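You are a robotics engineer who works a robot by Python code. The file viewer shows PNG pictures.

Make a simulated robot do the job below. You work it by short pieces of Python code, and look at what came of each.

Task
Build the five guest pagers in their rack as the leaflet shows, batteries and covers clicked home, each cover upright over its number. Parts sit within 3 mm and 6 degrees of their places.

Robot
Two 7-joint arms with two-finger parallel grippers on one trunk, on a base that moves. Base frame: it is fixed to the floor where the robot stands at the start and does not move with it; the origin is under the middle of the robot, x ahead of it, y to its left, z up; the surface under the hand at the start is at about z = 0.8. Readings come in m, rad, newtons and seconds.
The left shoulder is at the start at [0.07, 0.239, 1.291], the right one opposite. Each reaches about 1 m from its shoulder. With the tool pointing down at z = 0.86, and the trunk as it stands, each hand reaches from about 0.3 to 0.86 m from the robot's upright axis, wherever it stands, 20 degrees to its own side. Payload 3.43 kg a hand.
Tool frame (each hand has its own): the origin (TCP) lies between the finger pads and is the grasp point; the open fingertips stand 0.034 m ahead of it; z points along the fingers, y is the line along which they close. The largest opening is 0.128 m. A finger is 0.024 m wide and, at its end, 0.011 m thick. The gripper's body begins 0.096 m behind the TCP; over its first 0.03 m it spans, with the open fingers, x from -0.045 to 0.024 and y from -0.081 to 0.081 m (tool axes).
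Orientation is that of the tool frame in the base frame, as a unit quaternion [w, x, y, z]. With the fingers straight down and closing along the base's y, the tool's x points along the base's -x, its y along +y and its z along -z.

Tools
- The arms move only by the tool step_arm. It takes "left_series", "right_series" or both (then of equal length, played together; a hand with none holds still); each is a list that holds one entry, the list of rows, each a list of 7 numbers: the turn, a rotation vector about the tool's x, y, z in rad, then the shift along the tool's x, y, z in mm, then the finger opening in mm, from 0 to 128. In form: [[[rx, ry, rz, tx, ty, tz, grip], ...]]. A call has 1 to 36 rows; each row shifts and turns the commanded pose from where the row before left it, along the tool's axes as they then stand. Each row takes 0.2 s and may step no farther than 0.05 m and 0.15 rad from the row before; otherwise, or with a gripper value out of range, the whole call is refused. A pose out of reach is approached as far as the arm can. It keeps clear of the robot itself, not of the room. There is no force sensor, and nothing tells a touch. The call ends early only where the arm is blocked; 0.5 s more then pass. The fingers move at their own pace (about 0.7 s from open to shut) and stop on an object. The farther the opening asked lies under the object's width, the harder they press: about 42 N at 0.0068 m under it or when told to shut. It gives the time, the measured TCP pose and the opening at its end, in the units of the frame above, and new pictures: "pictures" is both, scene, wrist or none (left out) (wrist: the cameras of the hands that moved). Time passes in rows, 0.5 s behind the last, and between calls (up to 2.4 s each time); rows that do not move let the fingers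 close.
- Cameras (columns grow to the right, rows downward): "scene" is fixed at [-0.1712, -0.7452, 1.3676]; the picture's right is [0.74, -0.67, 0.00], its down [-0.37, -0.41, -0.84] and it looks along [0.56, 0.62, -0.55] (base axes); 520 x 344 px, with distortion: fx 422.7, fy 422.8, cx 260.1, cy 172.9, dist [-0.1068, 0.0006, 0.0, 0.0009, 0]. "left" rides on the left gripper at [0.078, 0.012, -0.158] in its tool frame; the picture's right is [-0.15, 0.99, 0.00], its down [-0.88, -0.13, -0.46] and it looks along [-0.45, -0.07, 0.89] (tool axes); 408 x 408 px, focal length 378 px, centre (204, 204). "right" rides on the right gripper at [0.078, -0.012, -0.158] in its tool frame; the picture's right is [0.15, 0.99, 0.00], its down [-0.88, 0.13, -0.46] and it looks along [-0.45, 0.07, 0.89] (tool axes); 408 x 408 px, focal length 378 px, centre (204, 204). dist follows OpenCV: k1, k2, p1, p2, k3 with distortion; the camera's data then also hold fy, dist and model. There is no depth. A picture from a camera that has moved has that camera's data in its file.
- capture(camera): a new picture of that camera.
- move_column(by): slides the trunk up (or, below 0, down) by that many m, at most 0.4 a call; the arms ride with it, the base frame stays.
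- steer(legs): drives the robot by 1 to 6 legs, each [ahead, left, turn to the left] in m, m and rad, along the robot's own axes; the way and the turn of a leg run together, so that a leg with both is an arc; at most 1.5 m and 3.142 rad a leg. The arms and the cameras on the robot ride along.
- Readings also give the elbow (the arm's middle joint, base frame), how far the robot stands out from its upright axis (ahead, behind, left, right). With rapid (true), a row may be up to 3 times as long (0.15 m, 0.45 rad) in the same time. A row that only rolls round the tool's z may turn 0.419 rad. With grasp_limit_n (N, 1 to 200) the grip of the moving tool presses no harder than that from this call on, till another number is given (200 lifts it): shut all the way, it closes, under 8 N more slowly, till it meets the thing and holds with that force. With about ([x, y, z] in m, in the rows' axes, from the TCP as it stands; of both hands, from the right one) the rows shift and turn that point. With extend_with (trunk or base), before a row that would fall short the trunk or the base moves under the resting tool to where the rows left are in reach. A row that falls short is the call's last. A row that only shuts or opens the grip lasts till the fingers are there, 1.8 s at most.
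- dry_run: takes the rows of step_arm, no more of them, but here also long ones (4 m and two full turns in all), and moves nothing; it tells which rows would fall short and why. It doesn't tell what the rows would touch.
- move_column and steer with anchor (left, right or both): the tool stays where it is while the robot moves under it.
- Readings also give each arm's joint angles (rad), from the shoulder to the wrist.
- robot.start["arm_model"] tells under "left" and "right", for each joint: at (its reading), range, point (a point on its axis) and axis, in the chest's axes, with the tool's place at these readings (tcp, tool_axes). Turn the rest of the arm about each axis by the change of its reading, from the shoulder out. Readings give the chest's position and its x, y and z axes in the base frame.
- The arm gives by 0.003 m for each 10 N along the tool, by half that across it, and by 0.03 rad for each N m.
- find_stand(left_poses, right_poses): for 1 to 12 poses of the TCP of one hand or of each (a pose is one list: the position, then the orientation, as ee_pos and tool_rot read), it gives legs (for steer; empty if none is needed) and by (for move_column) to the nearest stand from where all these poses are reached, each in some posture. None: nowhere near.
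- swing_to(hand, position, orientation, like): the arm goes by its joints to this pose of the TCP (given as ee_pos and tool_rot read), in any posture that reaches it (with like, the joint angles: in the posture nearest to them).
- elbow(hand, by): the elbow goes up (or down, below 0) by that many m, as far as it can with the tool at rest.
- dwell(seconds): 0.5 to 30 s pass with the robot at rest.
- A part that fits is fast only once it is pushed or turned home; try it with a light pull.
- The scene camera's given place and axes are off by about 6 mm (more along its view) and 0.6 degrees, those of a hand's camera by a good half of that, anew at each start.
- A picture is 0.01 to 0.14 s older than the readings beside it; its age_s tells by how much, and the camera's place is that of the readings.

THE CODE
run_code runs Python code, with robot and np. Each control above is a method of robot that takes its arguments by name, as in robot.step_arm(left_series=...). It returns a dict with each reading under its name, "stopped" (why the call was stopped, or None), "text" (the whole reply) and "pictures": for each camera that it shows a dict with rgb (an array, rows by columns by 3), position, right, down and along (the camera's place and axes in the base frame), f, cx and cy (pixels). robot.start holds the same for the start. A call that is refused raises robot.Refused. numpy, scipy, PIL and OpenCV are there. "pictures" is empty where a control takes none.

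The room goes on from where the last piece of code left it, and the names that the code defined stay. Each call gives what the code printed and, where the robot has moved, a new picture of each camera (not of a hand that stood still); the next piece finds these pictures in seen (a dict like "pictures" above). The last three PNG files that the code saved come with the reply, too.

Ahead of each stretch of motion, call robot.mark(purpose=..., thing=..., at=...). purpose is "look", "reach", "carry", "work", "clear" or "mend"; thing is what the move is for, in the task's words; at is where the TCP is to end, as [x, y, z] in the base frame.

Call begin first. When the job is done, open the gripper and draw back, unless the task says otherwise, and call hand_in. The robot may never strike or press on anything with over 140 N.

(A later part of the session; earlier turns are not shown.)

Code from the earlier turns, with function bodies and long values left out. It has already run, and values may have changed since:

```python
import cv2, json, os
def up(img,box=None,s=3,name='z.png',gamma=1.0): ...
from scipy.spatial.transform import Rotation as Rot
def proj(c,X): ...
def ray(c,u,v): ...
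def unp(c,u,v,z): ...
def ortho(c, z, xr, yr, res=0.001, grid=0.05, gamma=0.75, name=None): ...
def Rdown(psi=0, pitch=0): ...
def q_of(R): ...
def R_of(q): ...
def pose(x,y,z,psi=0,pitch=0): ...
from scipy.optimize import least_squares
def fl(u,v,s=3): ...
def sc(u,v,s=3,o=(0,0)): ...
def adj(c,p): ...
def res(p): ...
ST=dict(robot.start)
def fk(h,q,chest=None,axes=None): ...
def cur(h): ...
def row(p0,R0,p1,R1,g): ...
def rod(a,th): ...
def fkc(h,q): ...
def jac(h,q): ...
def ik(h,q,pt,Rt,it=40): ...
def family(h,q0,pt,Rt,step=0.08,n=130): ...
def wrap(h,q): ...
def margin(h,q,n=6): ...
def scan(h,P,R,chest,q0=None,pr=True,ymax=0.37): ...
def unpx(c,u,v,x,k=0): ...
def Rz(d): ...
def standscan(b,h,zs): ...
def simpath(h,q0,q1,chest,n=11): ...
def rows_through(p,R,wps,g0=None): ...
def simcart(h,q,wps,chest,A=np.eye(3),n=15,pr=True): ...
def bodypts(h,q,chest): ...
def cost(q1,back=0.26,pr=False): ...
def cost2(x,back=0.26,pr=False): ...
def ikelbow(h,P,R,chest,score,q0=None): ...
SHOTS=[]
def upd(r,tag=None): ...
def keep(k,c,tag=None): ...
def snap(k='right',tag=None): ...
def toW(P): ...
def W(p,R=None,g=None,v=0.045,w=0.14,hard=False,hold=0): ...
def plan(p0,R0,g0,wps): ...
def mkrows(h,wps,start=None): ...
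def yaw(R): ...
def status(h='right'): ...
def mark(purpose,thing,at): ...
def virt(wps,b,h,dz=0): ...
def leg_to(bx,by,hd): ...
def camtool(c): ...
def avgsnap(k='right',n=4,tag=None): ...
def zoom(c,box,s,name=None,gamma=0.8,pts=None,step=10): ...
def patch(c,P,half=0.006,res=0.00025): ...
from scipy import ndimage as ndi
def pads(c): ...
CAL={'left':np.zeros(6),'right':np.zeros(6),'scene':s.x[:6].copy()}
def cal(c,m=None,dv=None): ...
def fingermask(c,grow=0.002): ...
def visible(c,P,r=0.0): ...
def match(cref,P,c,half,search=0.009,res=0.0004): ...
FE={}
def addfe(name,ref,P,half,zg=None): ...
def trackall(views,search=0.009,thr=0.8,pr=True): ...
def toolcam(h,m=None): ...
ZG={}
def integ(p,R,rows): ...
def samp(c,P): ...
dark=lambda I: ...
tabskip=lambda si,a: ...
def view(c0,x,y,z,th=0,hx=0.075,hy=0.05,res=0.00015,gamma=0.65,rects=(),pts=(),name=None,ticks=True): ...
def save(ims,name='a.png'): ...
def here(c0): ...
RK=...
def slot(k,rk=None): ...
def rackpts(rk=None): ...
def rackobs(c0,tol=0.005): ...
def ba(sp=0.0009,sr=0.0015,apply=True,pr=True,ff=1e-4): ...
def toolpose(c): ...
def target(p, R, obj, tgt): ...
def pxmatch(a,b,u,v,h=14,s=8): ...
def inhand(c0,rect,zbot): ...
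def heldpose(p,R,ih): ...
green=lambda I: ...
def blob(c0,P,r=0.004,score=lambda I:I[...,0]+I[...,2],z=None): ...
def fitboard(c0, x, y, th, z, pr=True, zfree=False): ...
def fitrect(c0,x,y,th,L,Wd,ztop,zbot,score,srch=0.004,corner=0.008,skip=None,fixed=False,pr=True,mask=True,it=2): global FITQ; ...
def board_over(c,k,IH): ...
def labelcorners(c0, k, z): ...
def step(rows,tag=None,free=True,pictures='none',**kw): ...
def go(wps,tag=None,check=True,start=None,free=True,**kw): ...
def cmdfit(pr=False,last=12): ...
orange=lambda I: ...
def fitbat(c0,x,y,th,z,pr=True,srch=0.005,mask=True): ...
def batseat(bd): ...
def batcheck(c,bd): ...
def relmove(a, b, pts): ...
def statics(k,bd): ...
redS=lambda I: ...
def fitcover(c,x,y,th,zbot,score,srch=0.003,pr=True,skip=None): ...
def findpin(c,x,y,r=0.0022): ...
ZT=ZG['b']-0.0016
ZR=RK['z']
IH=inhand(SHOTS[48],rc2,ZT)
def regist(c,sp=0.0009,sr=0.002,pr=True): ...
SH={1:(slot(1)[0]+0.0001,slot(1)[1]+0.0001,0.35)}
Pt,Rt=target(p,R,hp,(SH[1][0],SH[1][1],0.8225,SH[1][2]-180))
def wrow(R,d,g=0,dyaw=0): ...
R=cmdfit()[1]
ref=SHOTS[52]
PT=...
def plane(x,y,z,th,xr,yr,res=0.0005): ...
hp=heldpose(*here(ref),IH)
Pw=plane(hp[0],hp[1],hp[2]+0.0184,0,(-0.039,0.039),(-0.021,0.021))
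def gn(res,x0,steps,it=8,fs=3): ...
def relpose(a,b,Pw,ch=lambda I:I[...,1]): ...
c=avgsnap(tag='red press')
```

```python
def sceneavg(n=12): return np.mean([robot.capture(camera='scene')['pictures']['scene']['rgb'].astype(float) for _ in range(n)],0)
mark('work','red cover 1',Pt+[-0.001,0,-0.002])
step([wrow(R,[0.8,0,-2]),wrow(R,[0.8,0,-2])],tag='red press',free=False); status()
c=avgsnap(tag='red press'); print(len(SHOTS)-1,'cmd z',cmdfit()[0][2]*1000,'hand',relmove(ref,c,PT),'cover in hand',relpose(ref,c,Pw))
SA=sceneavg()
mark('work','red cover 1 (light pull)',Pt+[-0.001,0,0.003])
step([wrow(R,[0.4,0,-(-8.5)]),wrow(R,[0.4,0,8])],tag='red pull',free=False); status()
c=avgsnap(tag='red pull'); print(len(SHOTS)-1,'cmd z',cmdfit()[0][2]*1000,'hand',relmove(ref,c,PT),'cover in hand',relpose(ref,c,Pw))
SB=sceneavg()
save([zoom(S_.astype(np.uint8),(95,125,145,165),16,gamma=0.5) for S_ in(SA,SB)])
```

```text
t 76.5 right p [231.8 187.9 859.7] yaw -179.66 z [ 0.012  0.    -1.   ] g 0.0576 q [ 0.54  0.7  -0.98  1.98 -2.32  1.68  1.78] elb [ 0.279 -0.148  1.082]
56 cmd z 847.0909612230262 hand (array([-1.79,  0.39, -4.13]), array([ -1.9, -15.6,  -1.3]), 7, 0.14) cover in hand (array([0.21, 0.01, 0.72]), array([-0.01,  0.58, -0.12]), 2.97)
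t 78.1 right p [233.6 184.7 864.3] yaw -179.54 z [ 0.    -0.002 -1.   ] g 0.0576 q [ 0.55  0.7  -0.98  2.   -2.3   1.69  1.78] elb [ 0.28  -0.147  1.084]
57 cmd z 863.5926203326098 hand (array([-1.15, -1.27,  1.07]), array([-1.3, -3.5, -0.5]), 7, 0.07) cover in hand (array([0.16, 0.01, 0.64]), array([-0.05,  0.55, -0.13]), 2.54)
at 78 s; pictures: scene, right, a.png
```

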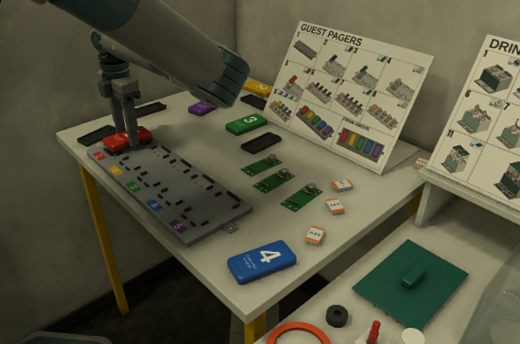

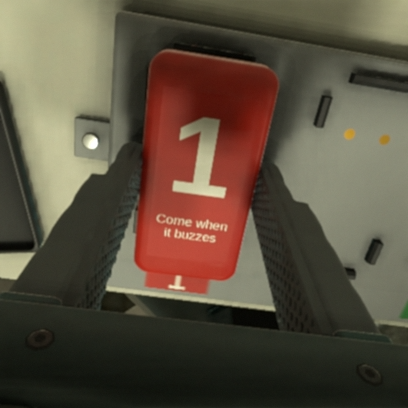

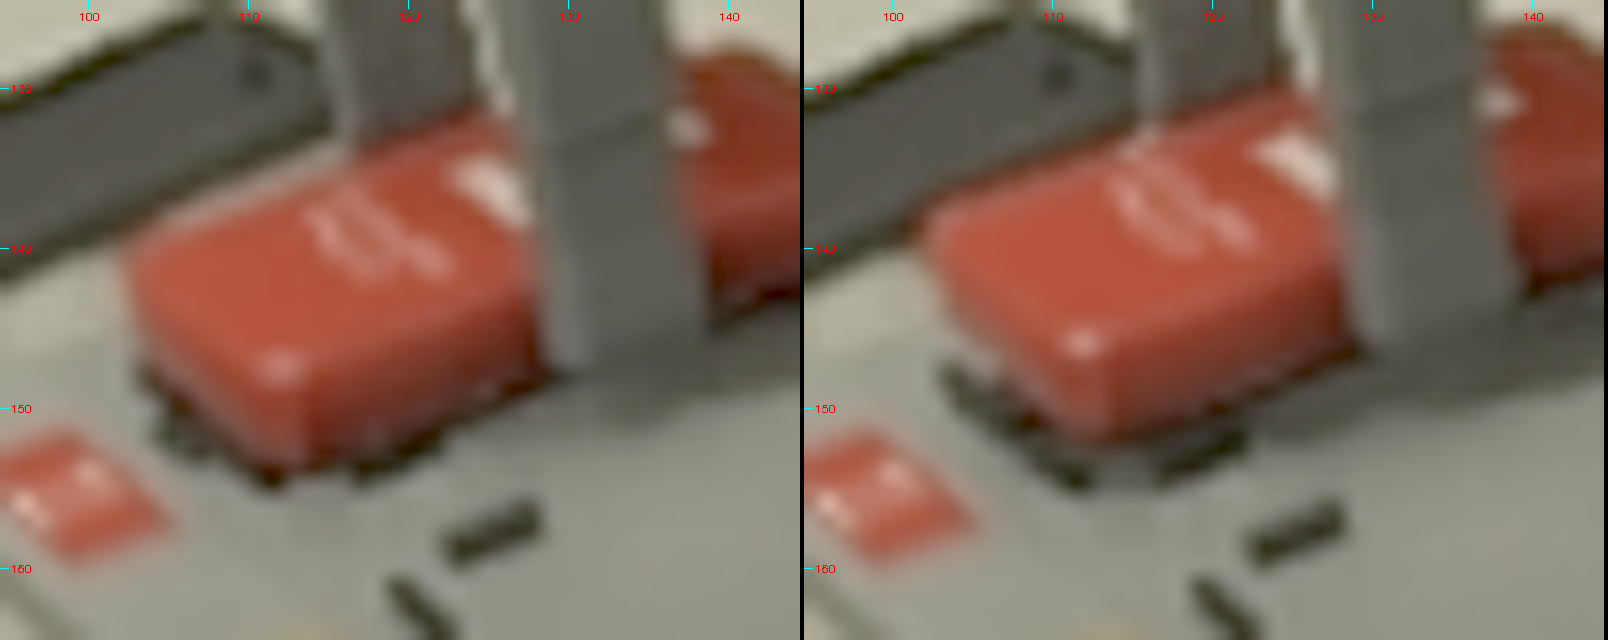

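```python
mark('carry','pager 1',(0.2345,0.1865,0.8595))
step([wrow(R,[1.1,0.8,0]),wrow(R,[0,0,-3]),wrow(R,[0,0,-3])],tag='red back',free=False); status()
c=avgsnap(tag='red back'); print(len(SHOTS)-1,'cmd z',cmdfit()[0][2]*1000,'hand',relmove(ref,c,PT),'cover in hand',relpose(ref,c,Pw))
regist(c); hp=heldpose(*here(c),IH); print(np.array(hp[:3])*1000,hp[3],slot(1)*1000)
# plan of the next shell
shA=fitrect(SHOTS[10],0.205,0.314,189,0.111,0.051,ZT+0.009,ZT+0.002,dark,skip=tabskip,srch=0.006,it=3)
shB=fitrect(SHOTS[4],0.39,0.364,178,0.111,0.051,ZT+0.009,ZT+0.002,dark,skip=tabskip,srch=0.006,it=3)
shD=fitrect(SHOTS[12],0.681,0.18,90,0.111,0.051,ZT+0.009,ZT+0.002,dark,skip=tabskip,srch=0.006,it=3)
shE=fitrect(SHOTS[1],0.513,-0.02,181,0.111,0.051,ZT+0.009,ZT+0.002,dark,skip=tabskip,srch=0.006,it=3)
save([view(SHOTS[i],r_[0],r_[1],ZT+0.009,r_[2],hy=0.04,res=0.00022,rects=[(*r_,ZT+0.009,(255,0,0))]) for i,r_ in((10,shA),(4,shB),(12,shD),(1,shE))])
```

```text
t 78.9 right p [233.7 185.9 860.4] yaw -179.66 z [ 0.004  0.    -1.   ] g 0.0576 q [ 0.54  0.7  -0.98  1.99 -2.31  1.68  1.78] elb [ 0.278 -0.149  1.082]
58 cmd z 857.2198945327109 hand (array([-0.05, -0.51, -3.35]), array([-1.2, -5.2, -3.8]), 8, 0.13) cover in hand (array([0.15, 0.01, 0.62]), array([-0.06,  0.54, -0.13]), 2.67)
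shot 58 rack feats 4 dv [ 0.4  0.2 -0.7  0.5 -0.5  0.4] rms 1.81 tool [233.8 185.5 859.7]
[232.788 185.588 821.551] -179.67547364346495 [233.233 186.442 816.74 ]
rect x 202.8 y 313.3 th 190.46 L 109.3 W 49.5 n [34 16 94 94] med res [0.1, 0.15, 0.1, 0.11]
rect x 389.3 y 365.1 th 177.74 L 110.7 W 51.1 n [36 18 95 95] med res [0.1, 0.15, 0.1, 0.1]
rect x 680.6 y 180.1 th 89.96 L 110.4 W 51.2 n [36 18 95 95] med res [0.05, 0.11, 0.11, 0.18]
rect x 511.6 y -24.4 th 181.81 L 111.0 W 50.1 n [35  0 66 80] med res [0.2, None, 0.11, 0.19]
at 79 s; pictures: scene, right, a.png
```

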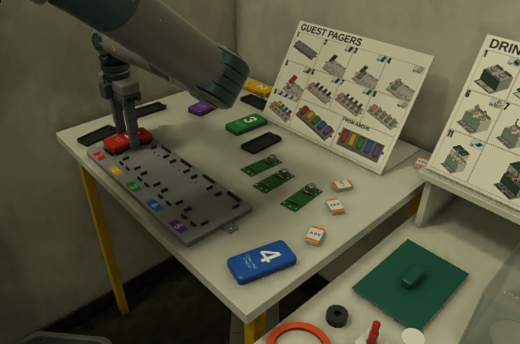

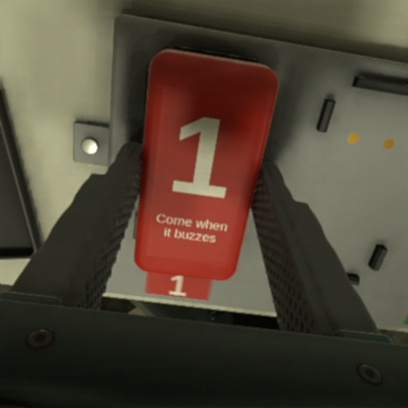

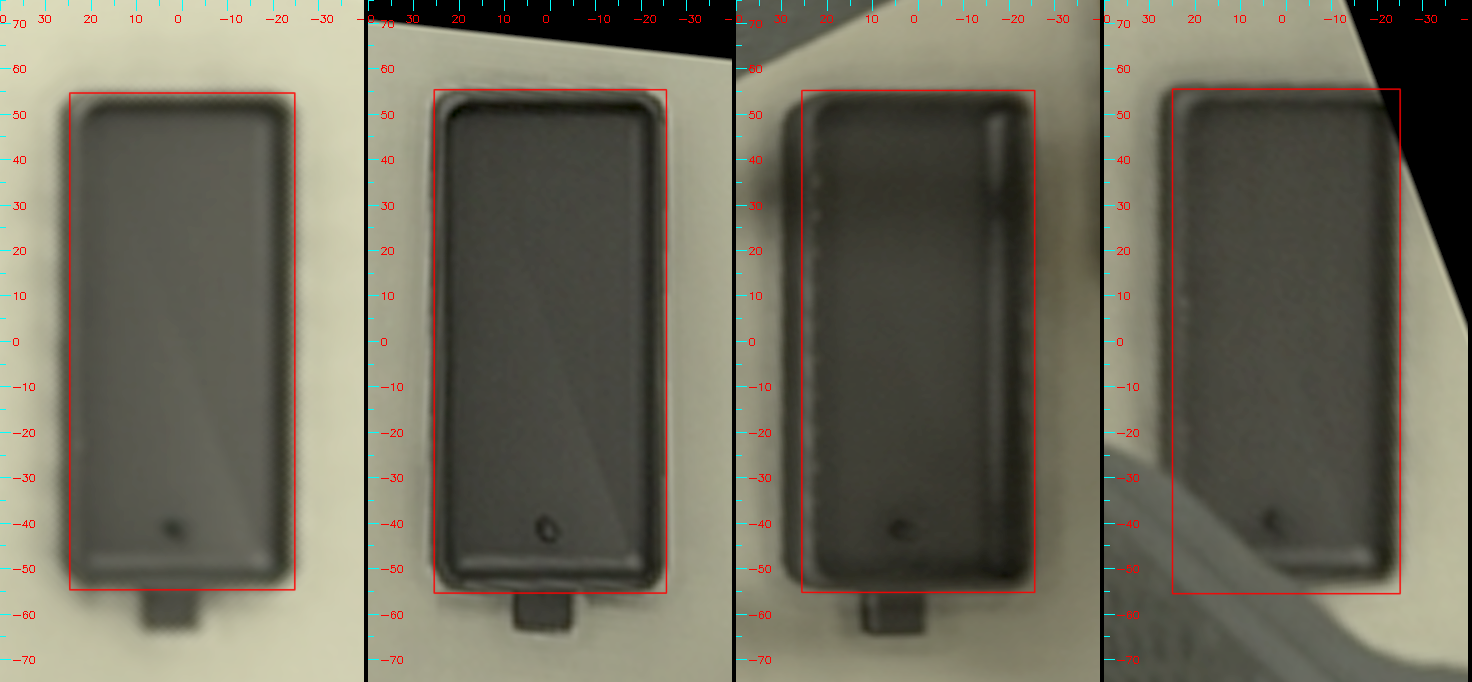

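```python
p,R=cmdfit()
mark('clear','red cover 1',p+[0,0,0.035])
go([W(p+[0,0,0.002],hard=True),W(p+[0,0,0.002],g=70,hard=True),W(p+[0,0,0.035],v=0.017,hard=True)],start=(p,R),tag='red left')
c=avgsnap(tag='red left'); regist(c); r1=fitcover(c,slot(1)[0],slot(1)[1],-180,0.8218,redS,skip=lambda si,a:si==0 and abs(a)<0.023)
print(len(SHOTS)-1,(r1[:2]-slot(1)[:2])*1000)
save([view(c,*slot(1)[:2],0.8368,180,hx=0.09,hy=0.05,res=0.00018,gamma=0.8,rects=[(*r1,0.8368,(0,0,255))])],'b.png')
def fitshell(c,r_,zb=None,srch=0.004,pr=True):
    zb=ZT if zb is None else zb
    return fitrect(c,r_[0],r_[1],r_[2],0.111,0.051,zb+0.009,zb+0.002,dark,skip=tabskip,srch=srch,it=3,pr=pr)
mark('reach','shell for pager 2',(shA[0],shA[1],0.838))
go([W((shA[0]+0.003,shA[1]-0.015,0.893),Rdown(shA[2]),72,v=0.04),W((shA[0],shA[1],0.885),v=0.02),W((shA[0],shA[1],0.870),v=0.015,hard=True)],start=cmdfit(),tag='A hover')
c=avgsnap(tag='A hover'); print(len(SHOTS)-1); shA=fitshell(c,shA)
save([view(c,shA[0],shA[1],ZT+0.009,shA[2],rects=[(*shA,ZT+0.009,(255,0,0))])])
```

```text
4 rows; err mm [-0.7 -1.7  1.6] deg [ 0.02 -0.21 -0.15]
t 80.5 right p [233.8 184.8 893.8] yaw -179.66 z [ 0.006  0.    -1.   ] g 0.0696 q [ 0.57  0.71 -0.95  2.05 -2.26  1.75  1.81] elb [ 0.289 -0.15   1.092]
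shot 59 rack feats 2 dv [ 0.1  0.1 -0.1  0.1 -0.  -0.2] rms 0.27 tool [233.6 184.9 893.5]
rect x 232.7 y 185.6 th -179.88 L 116.5 W 57.9 n [ 0 38 97 97] med res [None, 0.0, 0.09, 0.11]
59 [-0.516 -0.85 ]
5 rows; err mm [0.5 0.6 1.6] deg [ 0.1   0.12 -0.02]
t 82.1 right p [203.3 313.9 871.6] yaw -169.56 z [-0.002  0.002 -1.   ] g 0.0717 q [ 0.71  0.43 -1.06  1.75 -2.31  1.73  1.64] elb [ 0.265 -0.019  1.075]
60
rect x 203.9 y 312.8 th 190.45 L 115.9 W 51.2 n [ 36  18 100 100] med res [0.1, 0.3, 0.0, 0.0]
at 82 s; pictures: scene, right, b.png, a.png
```

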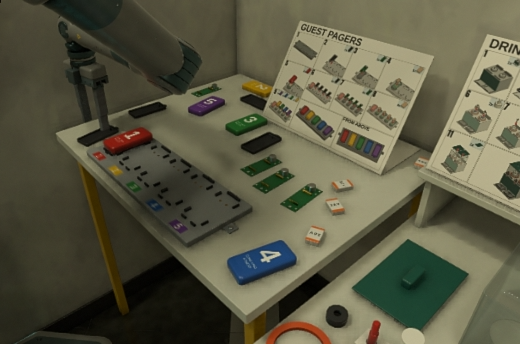

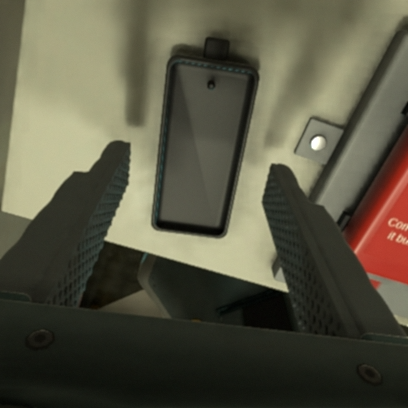

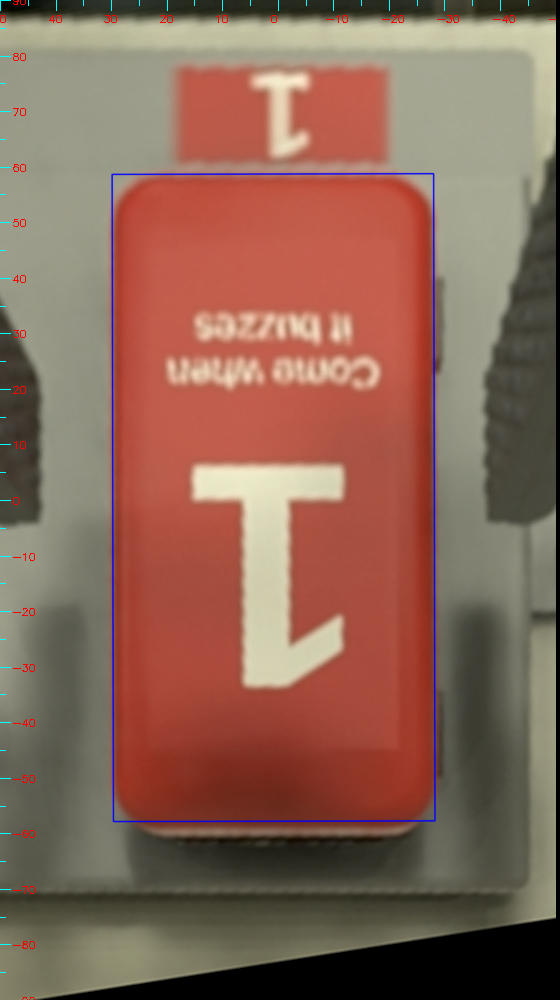

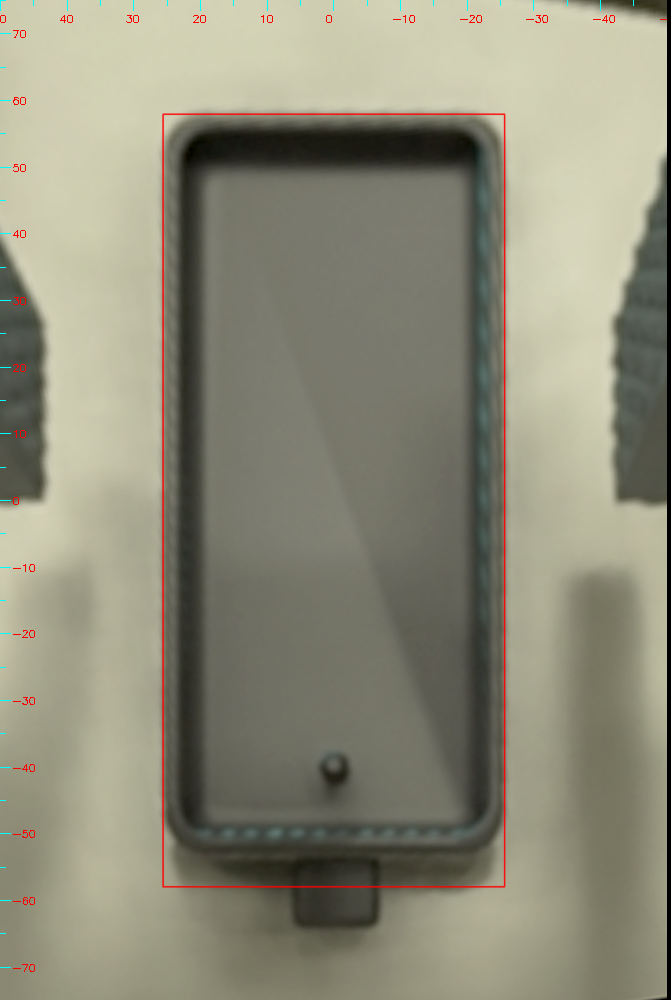

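```python
def findpin(c,x,y,z,r=0.0022):
    t=cal(c); P=np.array([x,y,z]); k=np.zeros((81,81)); q=np.hypot(*np.mgrid[-40:41,-40:41])*0.1; k[q<0.9]=1/(q<0.9).sum(); m=(q>1.4)&(q<2.2); k[m]=-1/m.sum()
    I,X,Y=patch(t,P,0.004,0.0001); rr=np.hypot(X-x,Y-y); I2,_,_=patch(t,P,0.008,0.0001)
    d=cv2.matchTemplate(np.minimum(I2.mean(-1),np.percentile(I.mean(-1)[rr<0.003],99)).astype(np.float32),k.astype(np.float32),cv2.TM_CCORR)
    d[rr>r]=-99; i,j=np.unravel_index(d.argmax(),d.shape); return np.array([X[i,j],Y[i,j],z])
def fitshell(c,r_,zb=None,srch=0.004,pr=True,ends=None):
    zb=ZT if zb is None else zb
    tabnear=(cal(c)['position'][:2]-np.array(r_[:2]))@Rz(r_[2])[:2,0]<0
    sk=(lambda si,a: si==1) if tabnear else (lambda si,a: si==0 or (si==1 and abs(a)<0.009))
    r=fitrect(c,r_[0],r_[1],r_[2],0.111,0.0512,zb+0.009,zb+0.002,dark,skip=sk,srch=srch,it=3,pr=False,fixed=True); q=list(FITQ)
    pe=np.array([r[0],r[1],0])+Rz(r[2])@[-0.0422,0,0]; pin=findpin(c,pe[0],pe[1],zb+0.008); d=(Rz(-r[2])@(pin-pe))[:2]*1000
    if pr: print('shell x %.1f y %.1f th %.2f'%(r[0]*1e3,r[1]*1e3,r[2]),q,'pin off',d.round(2))
    return r
fitshell(SHOTS[12],(0.570,0.174,-2)); fitshell(SHOTS[18],(0.543,0.165,-2.7))
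shA=fitshell(c,(0.2014,0.3124,190.45))
def grip(Pg,psi,g1,g2,thing,c,tag,**kw):
    mark('reach',thing,Pg); p,R=here(c)
    go([W(Pg+[0,0,0.015],Rdown(psi),g1,v=0.021,hard=True),W(Pg,g=g2,v=0.0076,hard=True,hold=2),W(Pg,g=0,hard=True)],start=(p,R),tag=tag,**kw)
    c=avgsnap(tag=tag); print('shot',len(SHOTS)-1,here(c)[0]*1000); return c
c=grip(np.array([shA[0],shA[1],0.8374]),shA[2],66,62,'shell for pager 2',c,'A grip',grasp_limit_n=20)
rA=fitshell(c,shA,srch=0.003); IH=inhand(c,rA,ZT); print(IH['o']*1000,IH['dth']); GP=c
save([view(c,rA[0],rA[1],ZT+0.009,rA[2],rects=[(*rA,ZT+0.009,(255,0,0))])])
```

```text
shell x 570.3 y 173.4 th -2.11 [0.09, None, 0.01, 0.01] pin off [-0.3  -0.01]
shell x 543.2 y 164.8 th -2.72 [0.01, None, 0.1, 0.1] pin off [-0.6  -0.03]
shell x 201.5 y 312.3 th 190.46 [0.11, None, 0.0, 0.0] pin off [ 0.1  -0.02]
6 rows; err mm [-0.1  0.4 -2.1] deg [-0.2  -0.36 -0.02]
t 84.7 right p [201.4 312.7 835.3] yaw -169.56 z [ 0.006 -0.003 -1.   ] g 0.0505 q [ 0.68  0.42 -1.09  1.69 -2.36  1.67  1.62] elb [ 0.257 -0.024  1.062]
shot 61 [201.346 312.237 835.638]
shell x 201.8 y 312.1 th 190.31 [0.09, None, 0.12, 0.18] pin off [0.21 0.06]
[ 0.264  0.072 36.328] -0.07592593016522642
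at 85 s; pictures: scene, right, a.png
```

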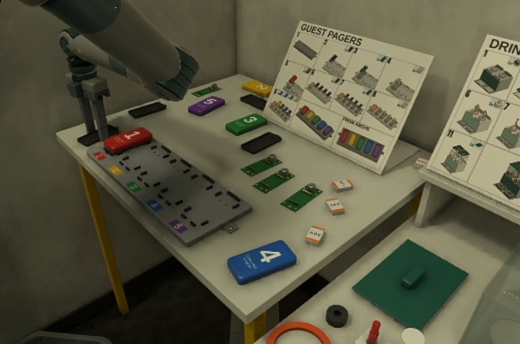

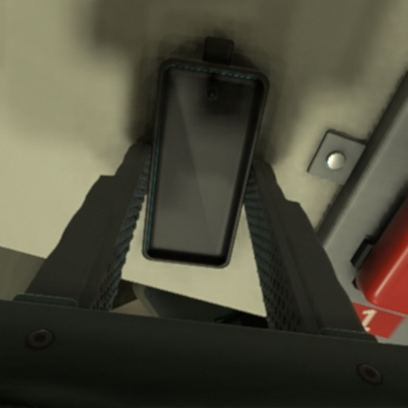

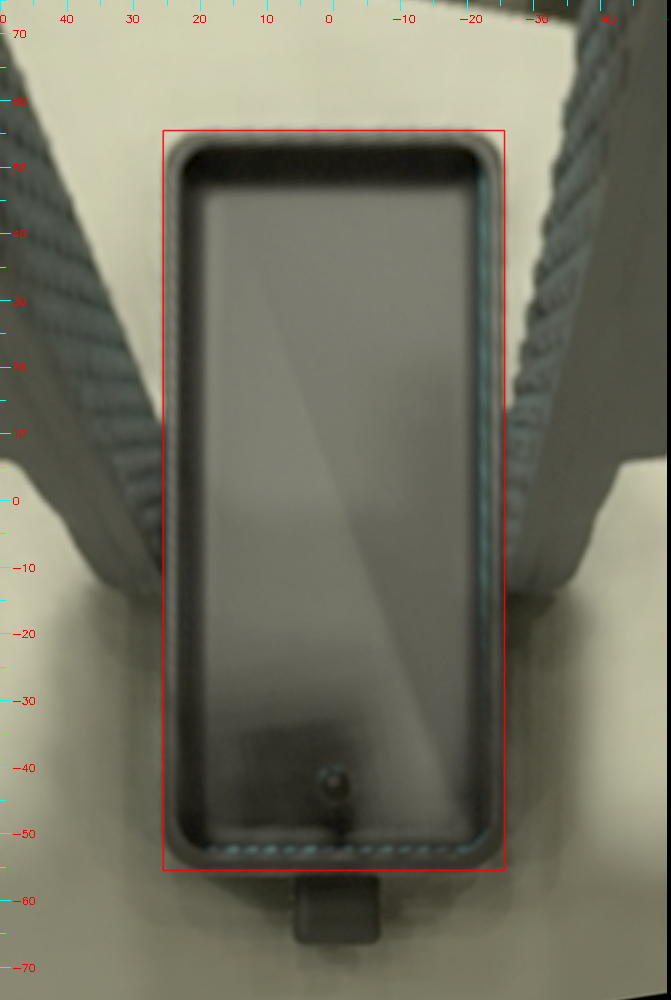

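```python
def carry(IH,tgt,hover,thing,lift=0.05,via=None,tag=None,psi_from=None):
    # tgt: (x,y,z,heading) of the held part; the heading is given unwrapped like the tool's yaw
    p,R=cmdfit(); y0=yaw(R); y0=y0-360 if y0>100 else y0
    y1=tgt[3]-IH['dth']; Rt=Rdown(y1); Pt=np.array(tgt[:3])-Rt@IH['o']
    mark('carry',thing,Pt); Ph=Pt+[0,0,hover]; top=max(p[2]+lift,Ph[2]+0.024); dy=y1-y0
    w=[W([p[0],p[1],p[2]+lift*0.85],v=0.024)]
    A=np.array([p[0],p[1],top]); B=np.array([Ph[0],Ph[1],top])
    if via is not None: w+=[W(v_,Rdown(y0+dy*f_),w=0.147,v=0.048) for v_,f_ in via]
    elif abs(dy)>120: w+=[W(A+(B-A)*0.55+[0,0,0.003],Rdown(y0+dy*0.48),w=0.147,v=0.048)]
    w+=[W(B,Rdown(y0+dy*(1 if abs(dy)<20 else 1-7/abs(dy))),w=0.147,v=0.048),W(Ph+[0,0,0.011],Rt,v=0.025),W(Ph,v=0.011,hard=True)]
    go(w,start=(p,R),tag=tag); c=avgsnap(tag=tag); regist(c); return c
c=carry(IH,(*slot(2)[:2],ZR,RK['th']),0.010,'shell for pager 2',lift=0.055,tag='A over')
cmdfit(True,4); hp=heldpose(*here(c),IH); print((np.array(hp[:3])-slot(2))*1000,hp[3]-RK['th'])
print([pxmatch(GP,c,*a) for a in[(210,96,8),(172,74,7),(256,86,6),(218,52,11),(218,257,6)]])
save([view(c,*slot(2),0,hx=0.1,hy=0.12,res=0.0002,gamma=0.7,pts=list(rackpts().values()))])
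```

```text
24 rows; err mm [0.4 1.2 1.2] deg [-0.11  0.34 -0.08]
t 90.8 right p [233.7  97.5 864.3] yaw -0.11 z [-0.006 -0.002 -1.   ] g 0.0505 q [ 0.91  1.   -1.59  2.15 -2.2   1.31 -1.12] elb [ 0.351 -0.201  1.205]
shot 62 rack feats 4 dv [-0.5  0.3 -0.8  0.4  0.2 -0.2] rms 0.09 tool [233.4  97.6 863.7]
   red left True [-0.7 -1.3  0. ] [ 1.3 -2.7 -0. ]
   A hover True [0.3 0.2 0.5] [2.4 2.1 1.6]
   A grip True [ 0.1  0.2 -1.3] [-0.4 -3.2  0.2]
   A over True [0.3 0.9 0.8] [-1.   4.6 -1.3]
[-0.113  1.287 10.623] -0.13793102999143658
[None, array([-1.85,  6.68,  0.9 ]), array([-0.21,  6.78,  0.77]), array([-0.89,  1.19,  0.78]), array([-2.84,  2.61,  0.88])]
at 91 s; pictures: scene, right, a.png
```

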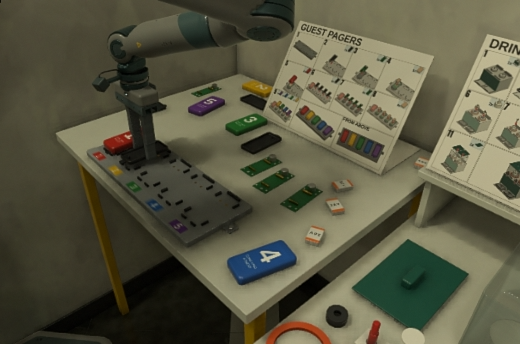

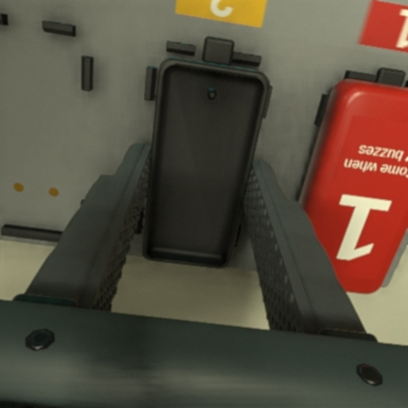

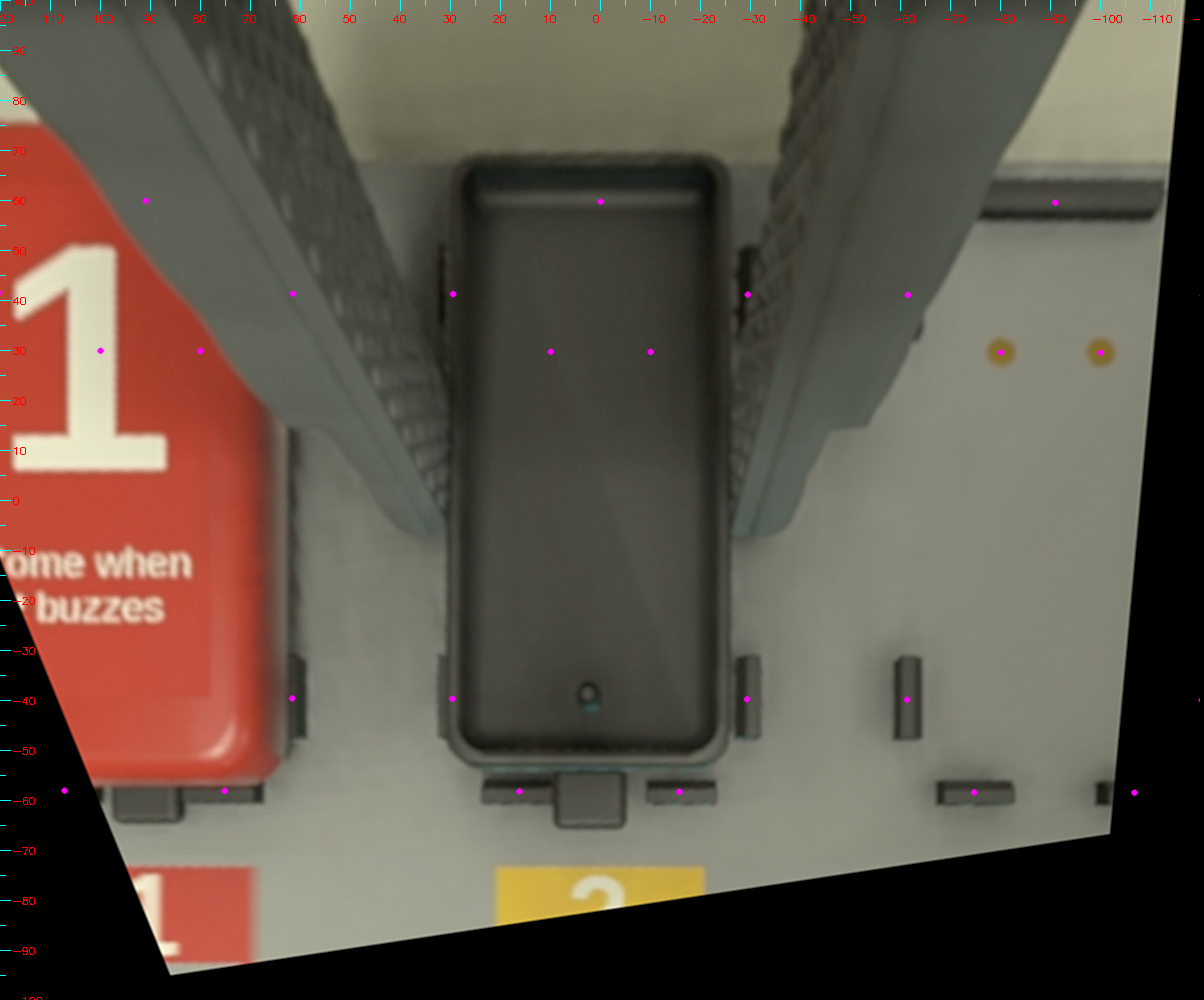

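```python
def setdown(c,IH,tgt,over,thing,tag,hp=None,bias=(0,0)):
    p,R=here(c); hp=heldpose(p,R,IH) if hp is None else hp
    dth=(tgt[3]-hp[3]+180)%360-180; Pt,Rt=target(p,R,hp,(tgt[0]+bias[0],tgt[1]+bias[1],tgt[2]-over,hp[3]+dth)); print('move',((Pt-p)*1000).round(2),round(dth,2))
    assert np.abs((Pt-p)[:2]).max()<0.005 and abs(dth)<3
    mark('carry',thing,Pt); h=p[2]-Pt[2]
    go([W(Pt+[0,0,h-0.003],Rt,hard=True,hold=1),W(Pt,v=0.0045,hard=True)],start=(p,R),tag=tag,free=False)
    c2=avgsnap(tag=tag); regist(c2); hp2=heldpose(*here(c2),IH)
    print('now off',((np.array(hp2[:3])-np.array(tgt[:3]))*1000).round(2),round((hp2[3]-tgt[3]+180)%360-180,2),'cmd z below reading',round((ST['right_ee_pos'][2]-cmdfit()[0][2])*1000,1))
    return c2
SP=[(212,95,8),(172,74,7),(256,86,6),(218,52,11),(218,257,6)]
c2=setdown(c,IH,(*slot(2),RK['th']),0.0012,'shell for pager 2','A set')
print([pxmatch(c,c2,*a) for a in SP])
save([view(c2,*slot(2),0,hx=0.08,hy=0.06,res=0.00018)])
```

```text
move [  0.11  -1.29 -11.82] 0.14
4 rows; err mm [ 0.3 -1.7 -0.4] deg [ 0.05 -0.12  0.04]
t 92.4 right p [233.8  94.7 851.5] yaw -0.00 z [-0.004  0.    -1.   ] g 0.0505 q [ 0.89  0.99 -1.59  2.13 -2.22  1.28 -1.13] elb [ 0.348 -0.2    1.204]
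shot 63 rack feats 4 dv [-0.7  0.3  0.1 -0.1 -0.4 -0.9] rms 0.41 tool [233.7  95.3 851.7]
now off [ 0.22 -1.01 -1.33] -0.04 cmd z below reading -0.2
[array([-0.02,  0.02,  0.99]), array([0.08, 0.11, 1.  ]), array([-0.15,  0.12,  1.  ]), array([-0.01, -0.01,  0.99]), array([-0.05, -0.13,  0.99])]
at 92 s; pictures: scene, right, a.png
```

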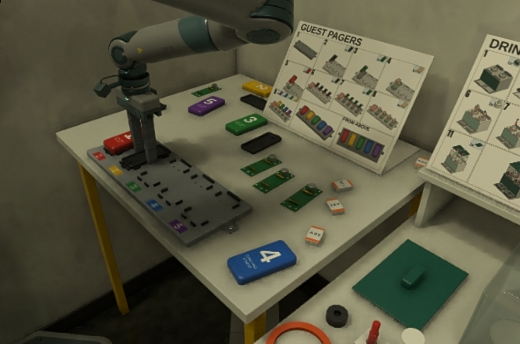

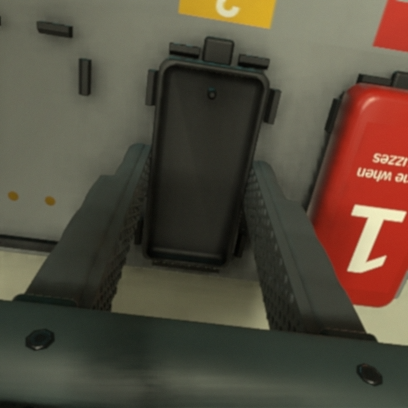

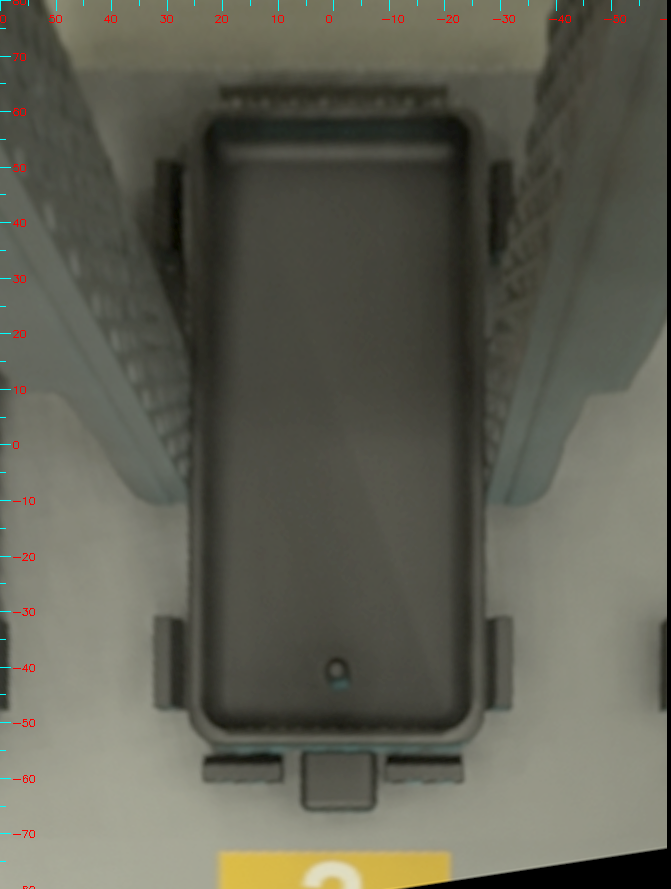

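```python
# refine the scene camera on the rack and table features
SC=dict(robot.capture(camera='scene')['pictures']['scene']); SC['rgb']=sceneavg(8).astype(np.uint8); SC['cam']='scene'
S8=dict(SHOTS[8]); 
obs=[]
for nme in('b2n','b3f','b4f','b4g','b3n','b4n','b1n','b5n','t1','t2','t3','red','pur','yel','grn','blu'):
    f=FE[nme]; cr=SHOTS[f['ref']]; z=ZG[f['zg']]; P=unp(cal(cr),*f['uv'],z); uv,s_=match(cr,P,S8,max(f['half'],0.018) if f['zg']!='c' else 0.024,0.016)
    if s_>0.6: obs.append((P,uv))
print(len(obs))
s=least_squares(lambda x:np.r_[np.ravel([(proj(adj(S8,x),P)-uv)/0.4 for P,uv in obs]),x[:3]/0.008,x[3:]/0.012],CAL['scene'],loss='cauchy',f_scale=2,x_scale=0.001); print(s.x,np.abs(s.fun).round(1)); CAL['scene']=s.x
p,R=here(SHOTS[63]); t=cal(SC)
box=[p+R@[x,y,z] for x in(-0.045,0.024) for y in(-0.081,0.081) for z in(-0.096,-0.126)]
tips=[p+R@[x,y,0.034] for x in(-0.012,0.012) for y in(-0.036,0.036)]
zoom(SC,(80,30,200,175),8,'a.png',gamma=0.6,pts=[proj(t,P) for P in box+tips]);
# wall corner again, and the left wall from the two floor pictures
cl=cal(SHOTS[2]); a=ray(cl,*fl(165,340)); b_=ray(cl,*fl(325,640)); n=np.cross(a,b_); d=ray(t,*sc(1184,280,5)); print('corner',t['position']+d*((cl['position']-t['position'])@n/(d@n)))
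c7=cal(SHOTS[7]); 
for u,v in((262,1000),(264,1200),(274,380)): print('floor line',unp(c7,*fl(u,v),0.0))
print([unp(c7,*fl(u,1000),0.0) for u in(228,213)],c7['position'])
print('table corner',unp(cl,*fl(322,504),ZT))
```

```text
16
[ 0.007  0.001 -0.006 -0.011  0.    -0.014] [0.1 0.1 4.9 3.5 0.4 0.2 5.7 3.3 0.  0.4 0.3 0.2 0.2 0.8 0.3 0.2 0.2 0.5 0.3 0.6 0.4 0.5 0.1 0.  0.1 0.  0.1 0.3 0.2 0.2 0.1 0.4 0.8 0.1 0.7 0.9 0.  1.2]
corner [0.832 0.456 0.857]
floor line [-0.08   0.448  0.   ]
floor line [-0.203  0.447  0.   ]
floor line [0.462 0.432 0.   ]
[array([-0.076,  0.471,  0.   ]), array([-0.075,  0.481,  0.   ])] [-0.237  0.225  0.814]
table corner [0.819 0.426 0.799]
at 92 s; pictures: a.png
```

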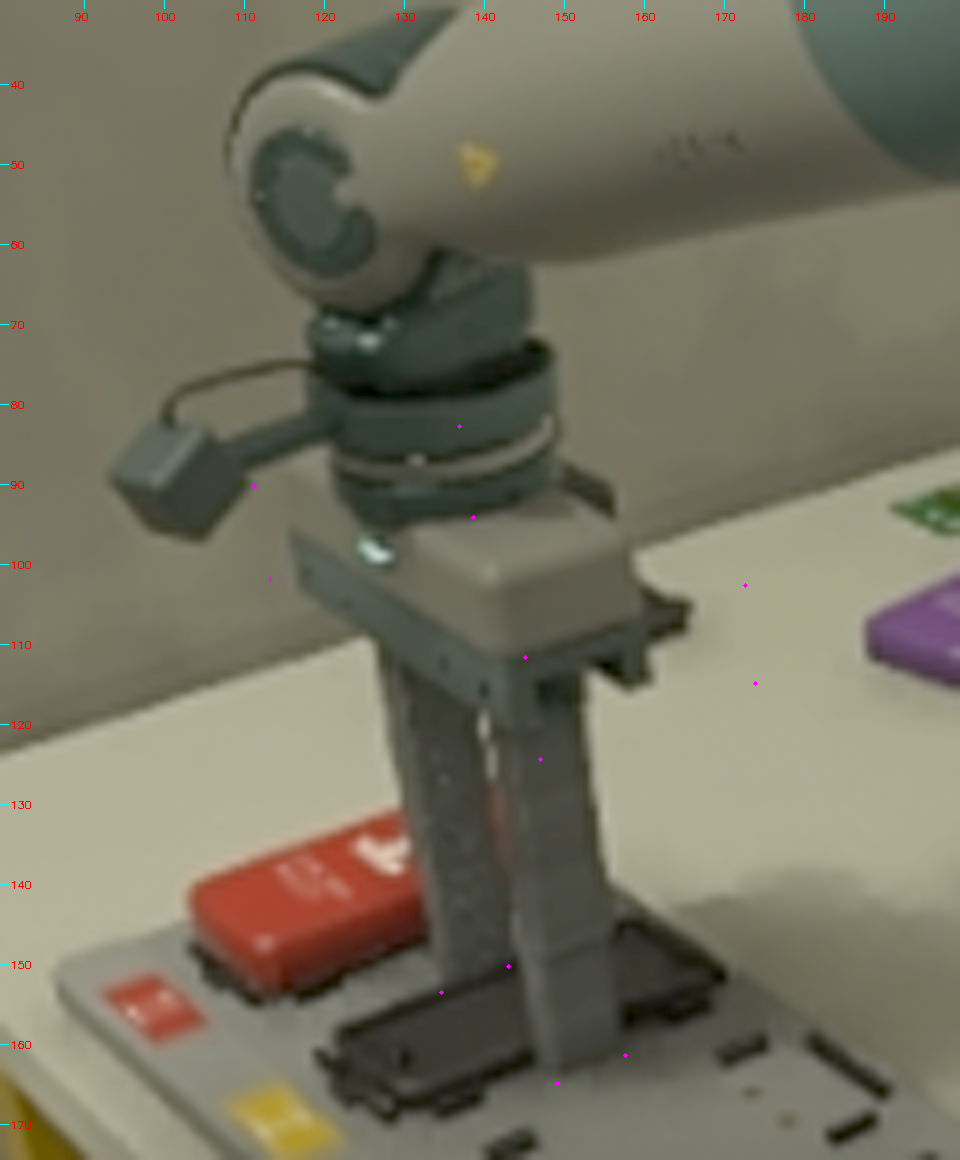

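```python
def blend(c,k=0.4):
    p,R=here(c); pc,Rc=cmdfit(); return pc+k*(p-pc),Rot.from_matrix([R,Rc]).mean(weights=[k,1-k]).as_matrix()
def release_to(g,rise,thing,nxt,P,psi,g2,ztr=0.895,zh=0.870,dz0=0.0,tag=None,via=None,slow=False):
    # let go, draw up, and flow on to a hover over the next part
    p,R=cmdfit(); p0=p+[0,0,dz0]; y0=yaw(R); y0=y0-360 if y0>100 else y0; dy=psi-y0
    mark('clear',thing,p0+[0,0,rise])
    w=([W(p0,hard=True)] if dz0 else [])+[W(p0,g=g,hard=True)]
    w+=[W(p0+[0,0,0.008],g=g+0.5,v=0.004,hard=True,hold=1),W(p0+[0,0,rise],g=36,v=0.014,hard=True)] if slow else [W(p0+[0,0,rise],v=0.016,hard=True)]
    go(w,start=(p,R),tag=thing+' left'); c1=avgsnap(tag=thing+' left'); regist(c1)
    if nxt is None: return c1
    p,R=cmdfit(); mark('reach',nxt,(P[0],P[1],0.838)); A=np.array([p[0],p[1],ztr]); B=np.array([P[0],P[1],ztr]); w=[]
    if via is not None: w+=[W(v_,Rdown(y0+dy*f_),w=0.147,v=0.048) for v_,f_ in via]
    elif abs(dy)>120: w+=[W((A+B)/2,Rdown(y0+dy/2),w=0.147,v=0.048)]
    w+=[W(B,Rdown(y0+dy*(1 if abs(dy)<20 else 1-7/abs(dy))),g2,v=0.048,w=0.147),W((P[0],P[1],zh+0.011),Rdown(psi),v=0.025),W((P[0],P[1],zh),v=0.011,hard=True)]
    go(w,start=(p,R),tag=tag); c=avgsnap(tag=tag); print('shot',len(SHOTS)-1); return c1,c
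def shellinslot(c,k):
    S=slot(k); flip=abs(yaw(here(c)[1]))>90
    s_=fitrect(c,S[0],S[1],RK['th'],0.111,0.0512,ZR+0.008,ZR+0.002,dark,srch=0.0025,skip=lambda si,a:si<2 or abs(a)>0.028,pr=False,fixed=True)
    pe=np.array([s_[0],s_[1],0])+Rz(s_[2])@[-0.0422,0,0]; pin=findpin(c,pe[0],pe[1],ZR+0.0075,r=0.0025); C=pin+Rz(s_[2])@[0.0422,0,0]
    print('slot',k,'shell off x %.2f y %.2f (pin y %.2f) th %.2f'%((C[0]-S[0])*1e3,(s_[1]-S[1])*1e3,(C[1]-S[1])*1e3,s_[2]-RK['th']))
    return (C[0],s_[1],s_[2])
c1,c=release_to(62,0.032,'shell for pager 2','shell for pager 3',shB,shB[2]-180,70,dz0=-0.0007,tag='B hover')
SH[2]=shellinslot(c1,2)
shB=fitshell(c,shB)
save([view(c1,*slot(2),0,hx=0.08,hy=0.05,res=0.00018),view(c,shB[0],shB[1],ZT+0.009,shB[2],res=0.00018,rects=[(*shB,ZT+0.009,(255,0,0))])])
```

```text
4 rows; err mm [0.4 1.5 0.1] deg [ 0.17  0.15 -0.1 ]
t 94.1 right p [234.   96.8 883.1] yaw 0.00 z [-0.004  0.002 -1.   ] g 0.0623 q [ 0.92  1.02 -1.57  2.19 -2.17  1.34 -1.12] elb [ 0.35  -0.21   1.215]
shot 64 rack feats 4 dv [ 0.2 -1.4 -0.4  0.1 -0.2 -1.3] rms 0.58 tool [234.2  94.8 882.6]
9 rows; err mm [-0.5  0.6 -2.7] deg [0.01 0.34 0.32]
t 96.5 right p [388.8 365.7 867.3] yaw -1.95 z [-0.006  0.    -1.   ] g 0.0693 q [ 1.13  0.44 -1.48  1.12 -1.89  1.32 -1.62] elb [0.329 0.043 1.203]
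shot 65
slot 2 shell off x 0.40 y -1.15 (pin y -1.05) th 0.01
shell x 388.8 y 364.9 th 177.67 [None, 0.0, 0.0, 0.0] pin off [-0.7   0.07]
at 97 s; pictures: scene, right, a.png
```

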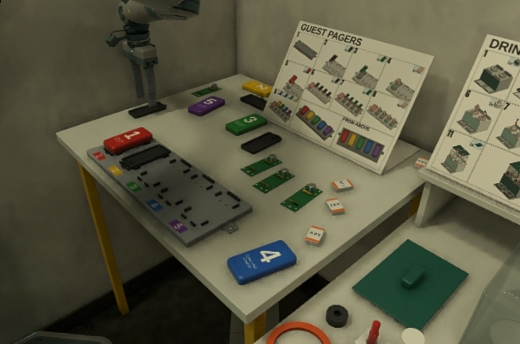

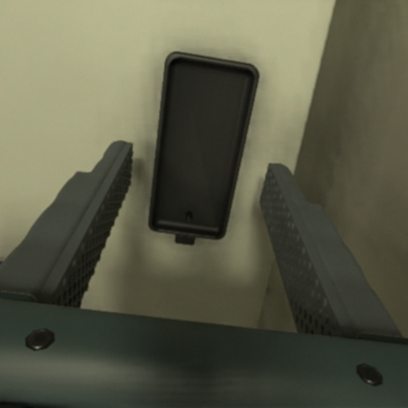

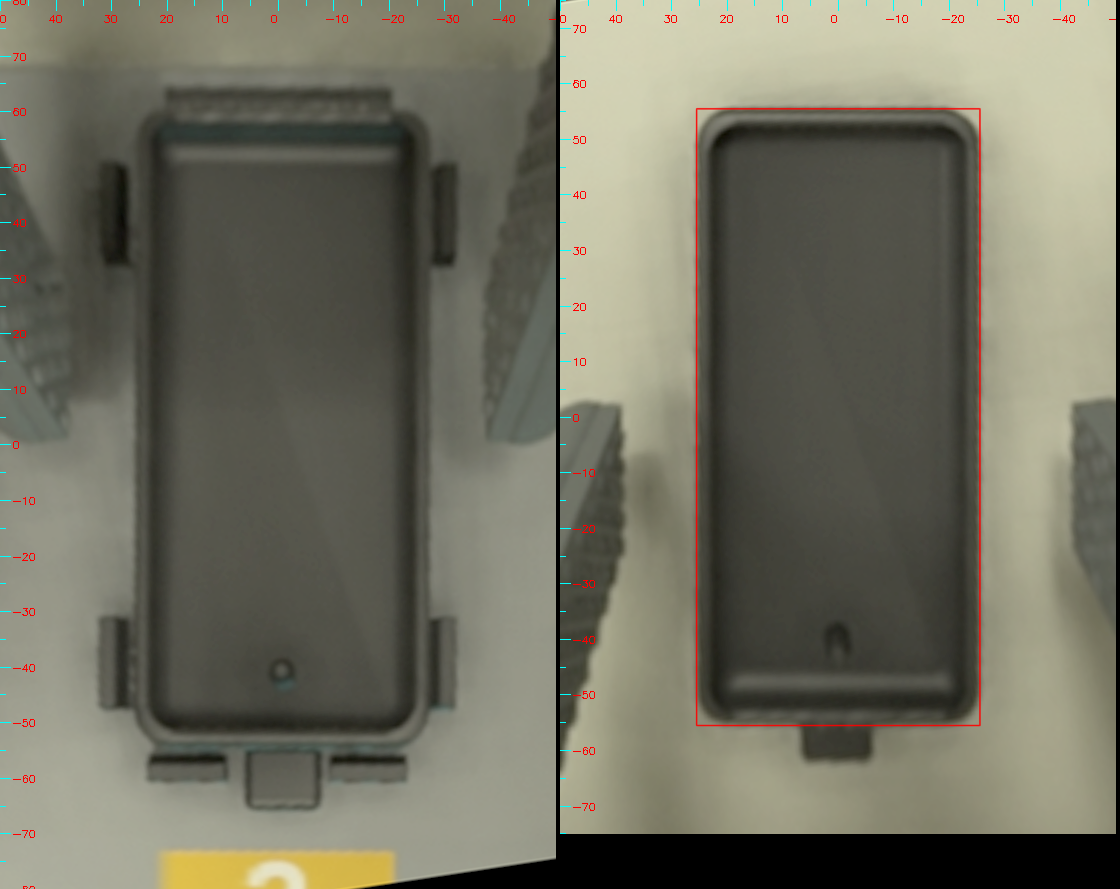

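```python
def grip(Pg,psi,g1,g2,thing,c,tag,**kw):
    mark('reach',thing,Pg); p,R=blend(c,0.5)
    go([W(Pg+[0,0,0.015],Rdown(psi),g1,v=0.023,hard=True),W(Pg,g=g2,v=0.0076,hard=True,hold=2),W(Pg,g=0,hard=True)],start=(p,R),tag=tag,**kw)
    c=avgsnap(tag=tag); print('shot',len(SHOTS)-1,here(c)[0]*1000); return c
c=grip(np.array([shB[0],shB[1],0.8372]),shB[2]-180,66,62,'shell for pager 3',c,'B grip')
rB=fitshell(c,shB,srch=0.003); IH=inhand(c,rB,ZT); print(IH['o']*1000,IH['dth']); GP=c
save([view(c,rB[0],rB[1],ZT+0.009,rB[2],res=0.00018,rects=[(*rB,ZT+0.009,(255,0,0))])],'b.png')
assert 0.049<ST['right_grip_width']<0.052 and np.abs(IH['o'][:2]).max()<0.003
IH['dth']=IH['dth']%360
c=carry(IH,(*slot(3)[:2],ZR,RK['th']),0.009,'shell for pager 3',lift=0.05,tag='B over')
cmdfit(True,4); hp=heldpose(*here(c),IH); print((np.array(hp[:3])-slot(3))*1000,hp[3]-RK['th'])
save([view(c,*slot(3),180,hx=0.1,hy=0.12,res=0.0002,gamma=0.7,pts=list(rackpts().values()))])
```

```text
6 rows; err mm [ 1.3 -1.6  0.1] deg [ 0.11 -0.   -0.07]
t 99.0 right p [390.1 363.3 837.3] yaw -2.41 z [ 0.     0.002 -1.   ] g 0.0505 q [ 1.1   0.42 -1.48  1.06 -1.91  1.26 -1.64] elb [0.32  0.051 1.185]
shot 66 [389.842 363.864 837.645]
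shell x 390.6 y 364.0 th 177.48 [None, 0.05, 0.1, 0.1] pin off [-1.5  -0.07]
[-0.714  0.073 38.334] 179.96112668950497
26 rows; err mm [-0.3 -0.5  0.1] deg [0.23 0.23 0.19]
t 105.1 right p [233.3   5.9 864.2] yaw -179.88 z [-0.004  0.004 -1.   ] g 0.0505 q [ 0.46  1.18 -1.17  2.26 -2.29  1.32  1.85] elb [ 0.297 -0.31   1.204]
shot 67 rack feats 3 dv [-0.2 -0.1 -0.5  0.4 -0.3 -0.3] rms 0.25 tool [233.    5.3 864.1]
   shell for pager 2 left True [-0.   1.3  0.8] [ 2.6 -3.  -2.6]
   B hover True [-0.5  0.6 -1.2] [0.1 0.9 4.5]
   B grip True [ 1.  -1.4 -0. ] [ 1.3 -1.7  0.2]
   B over True [-0.5 -0.5  0.4] [3.3 1.1 2.7]
[-0.664 -0.943  9.063] 0.21320260151927223
at 105 s; pictures: scene, right, b.png, a.png
```

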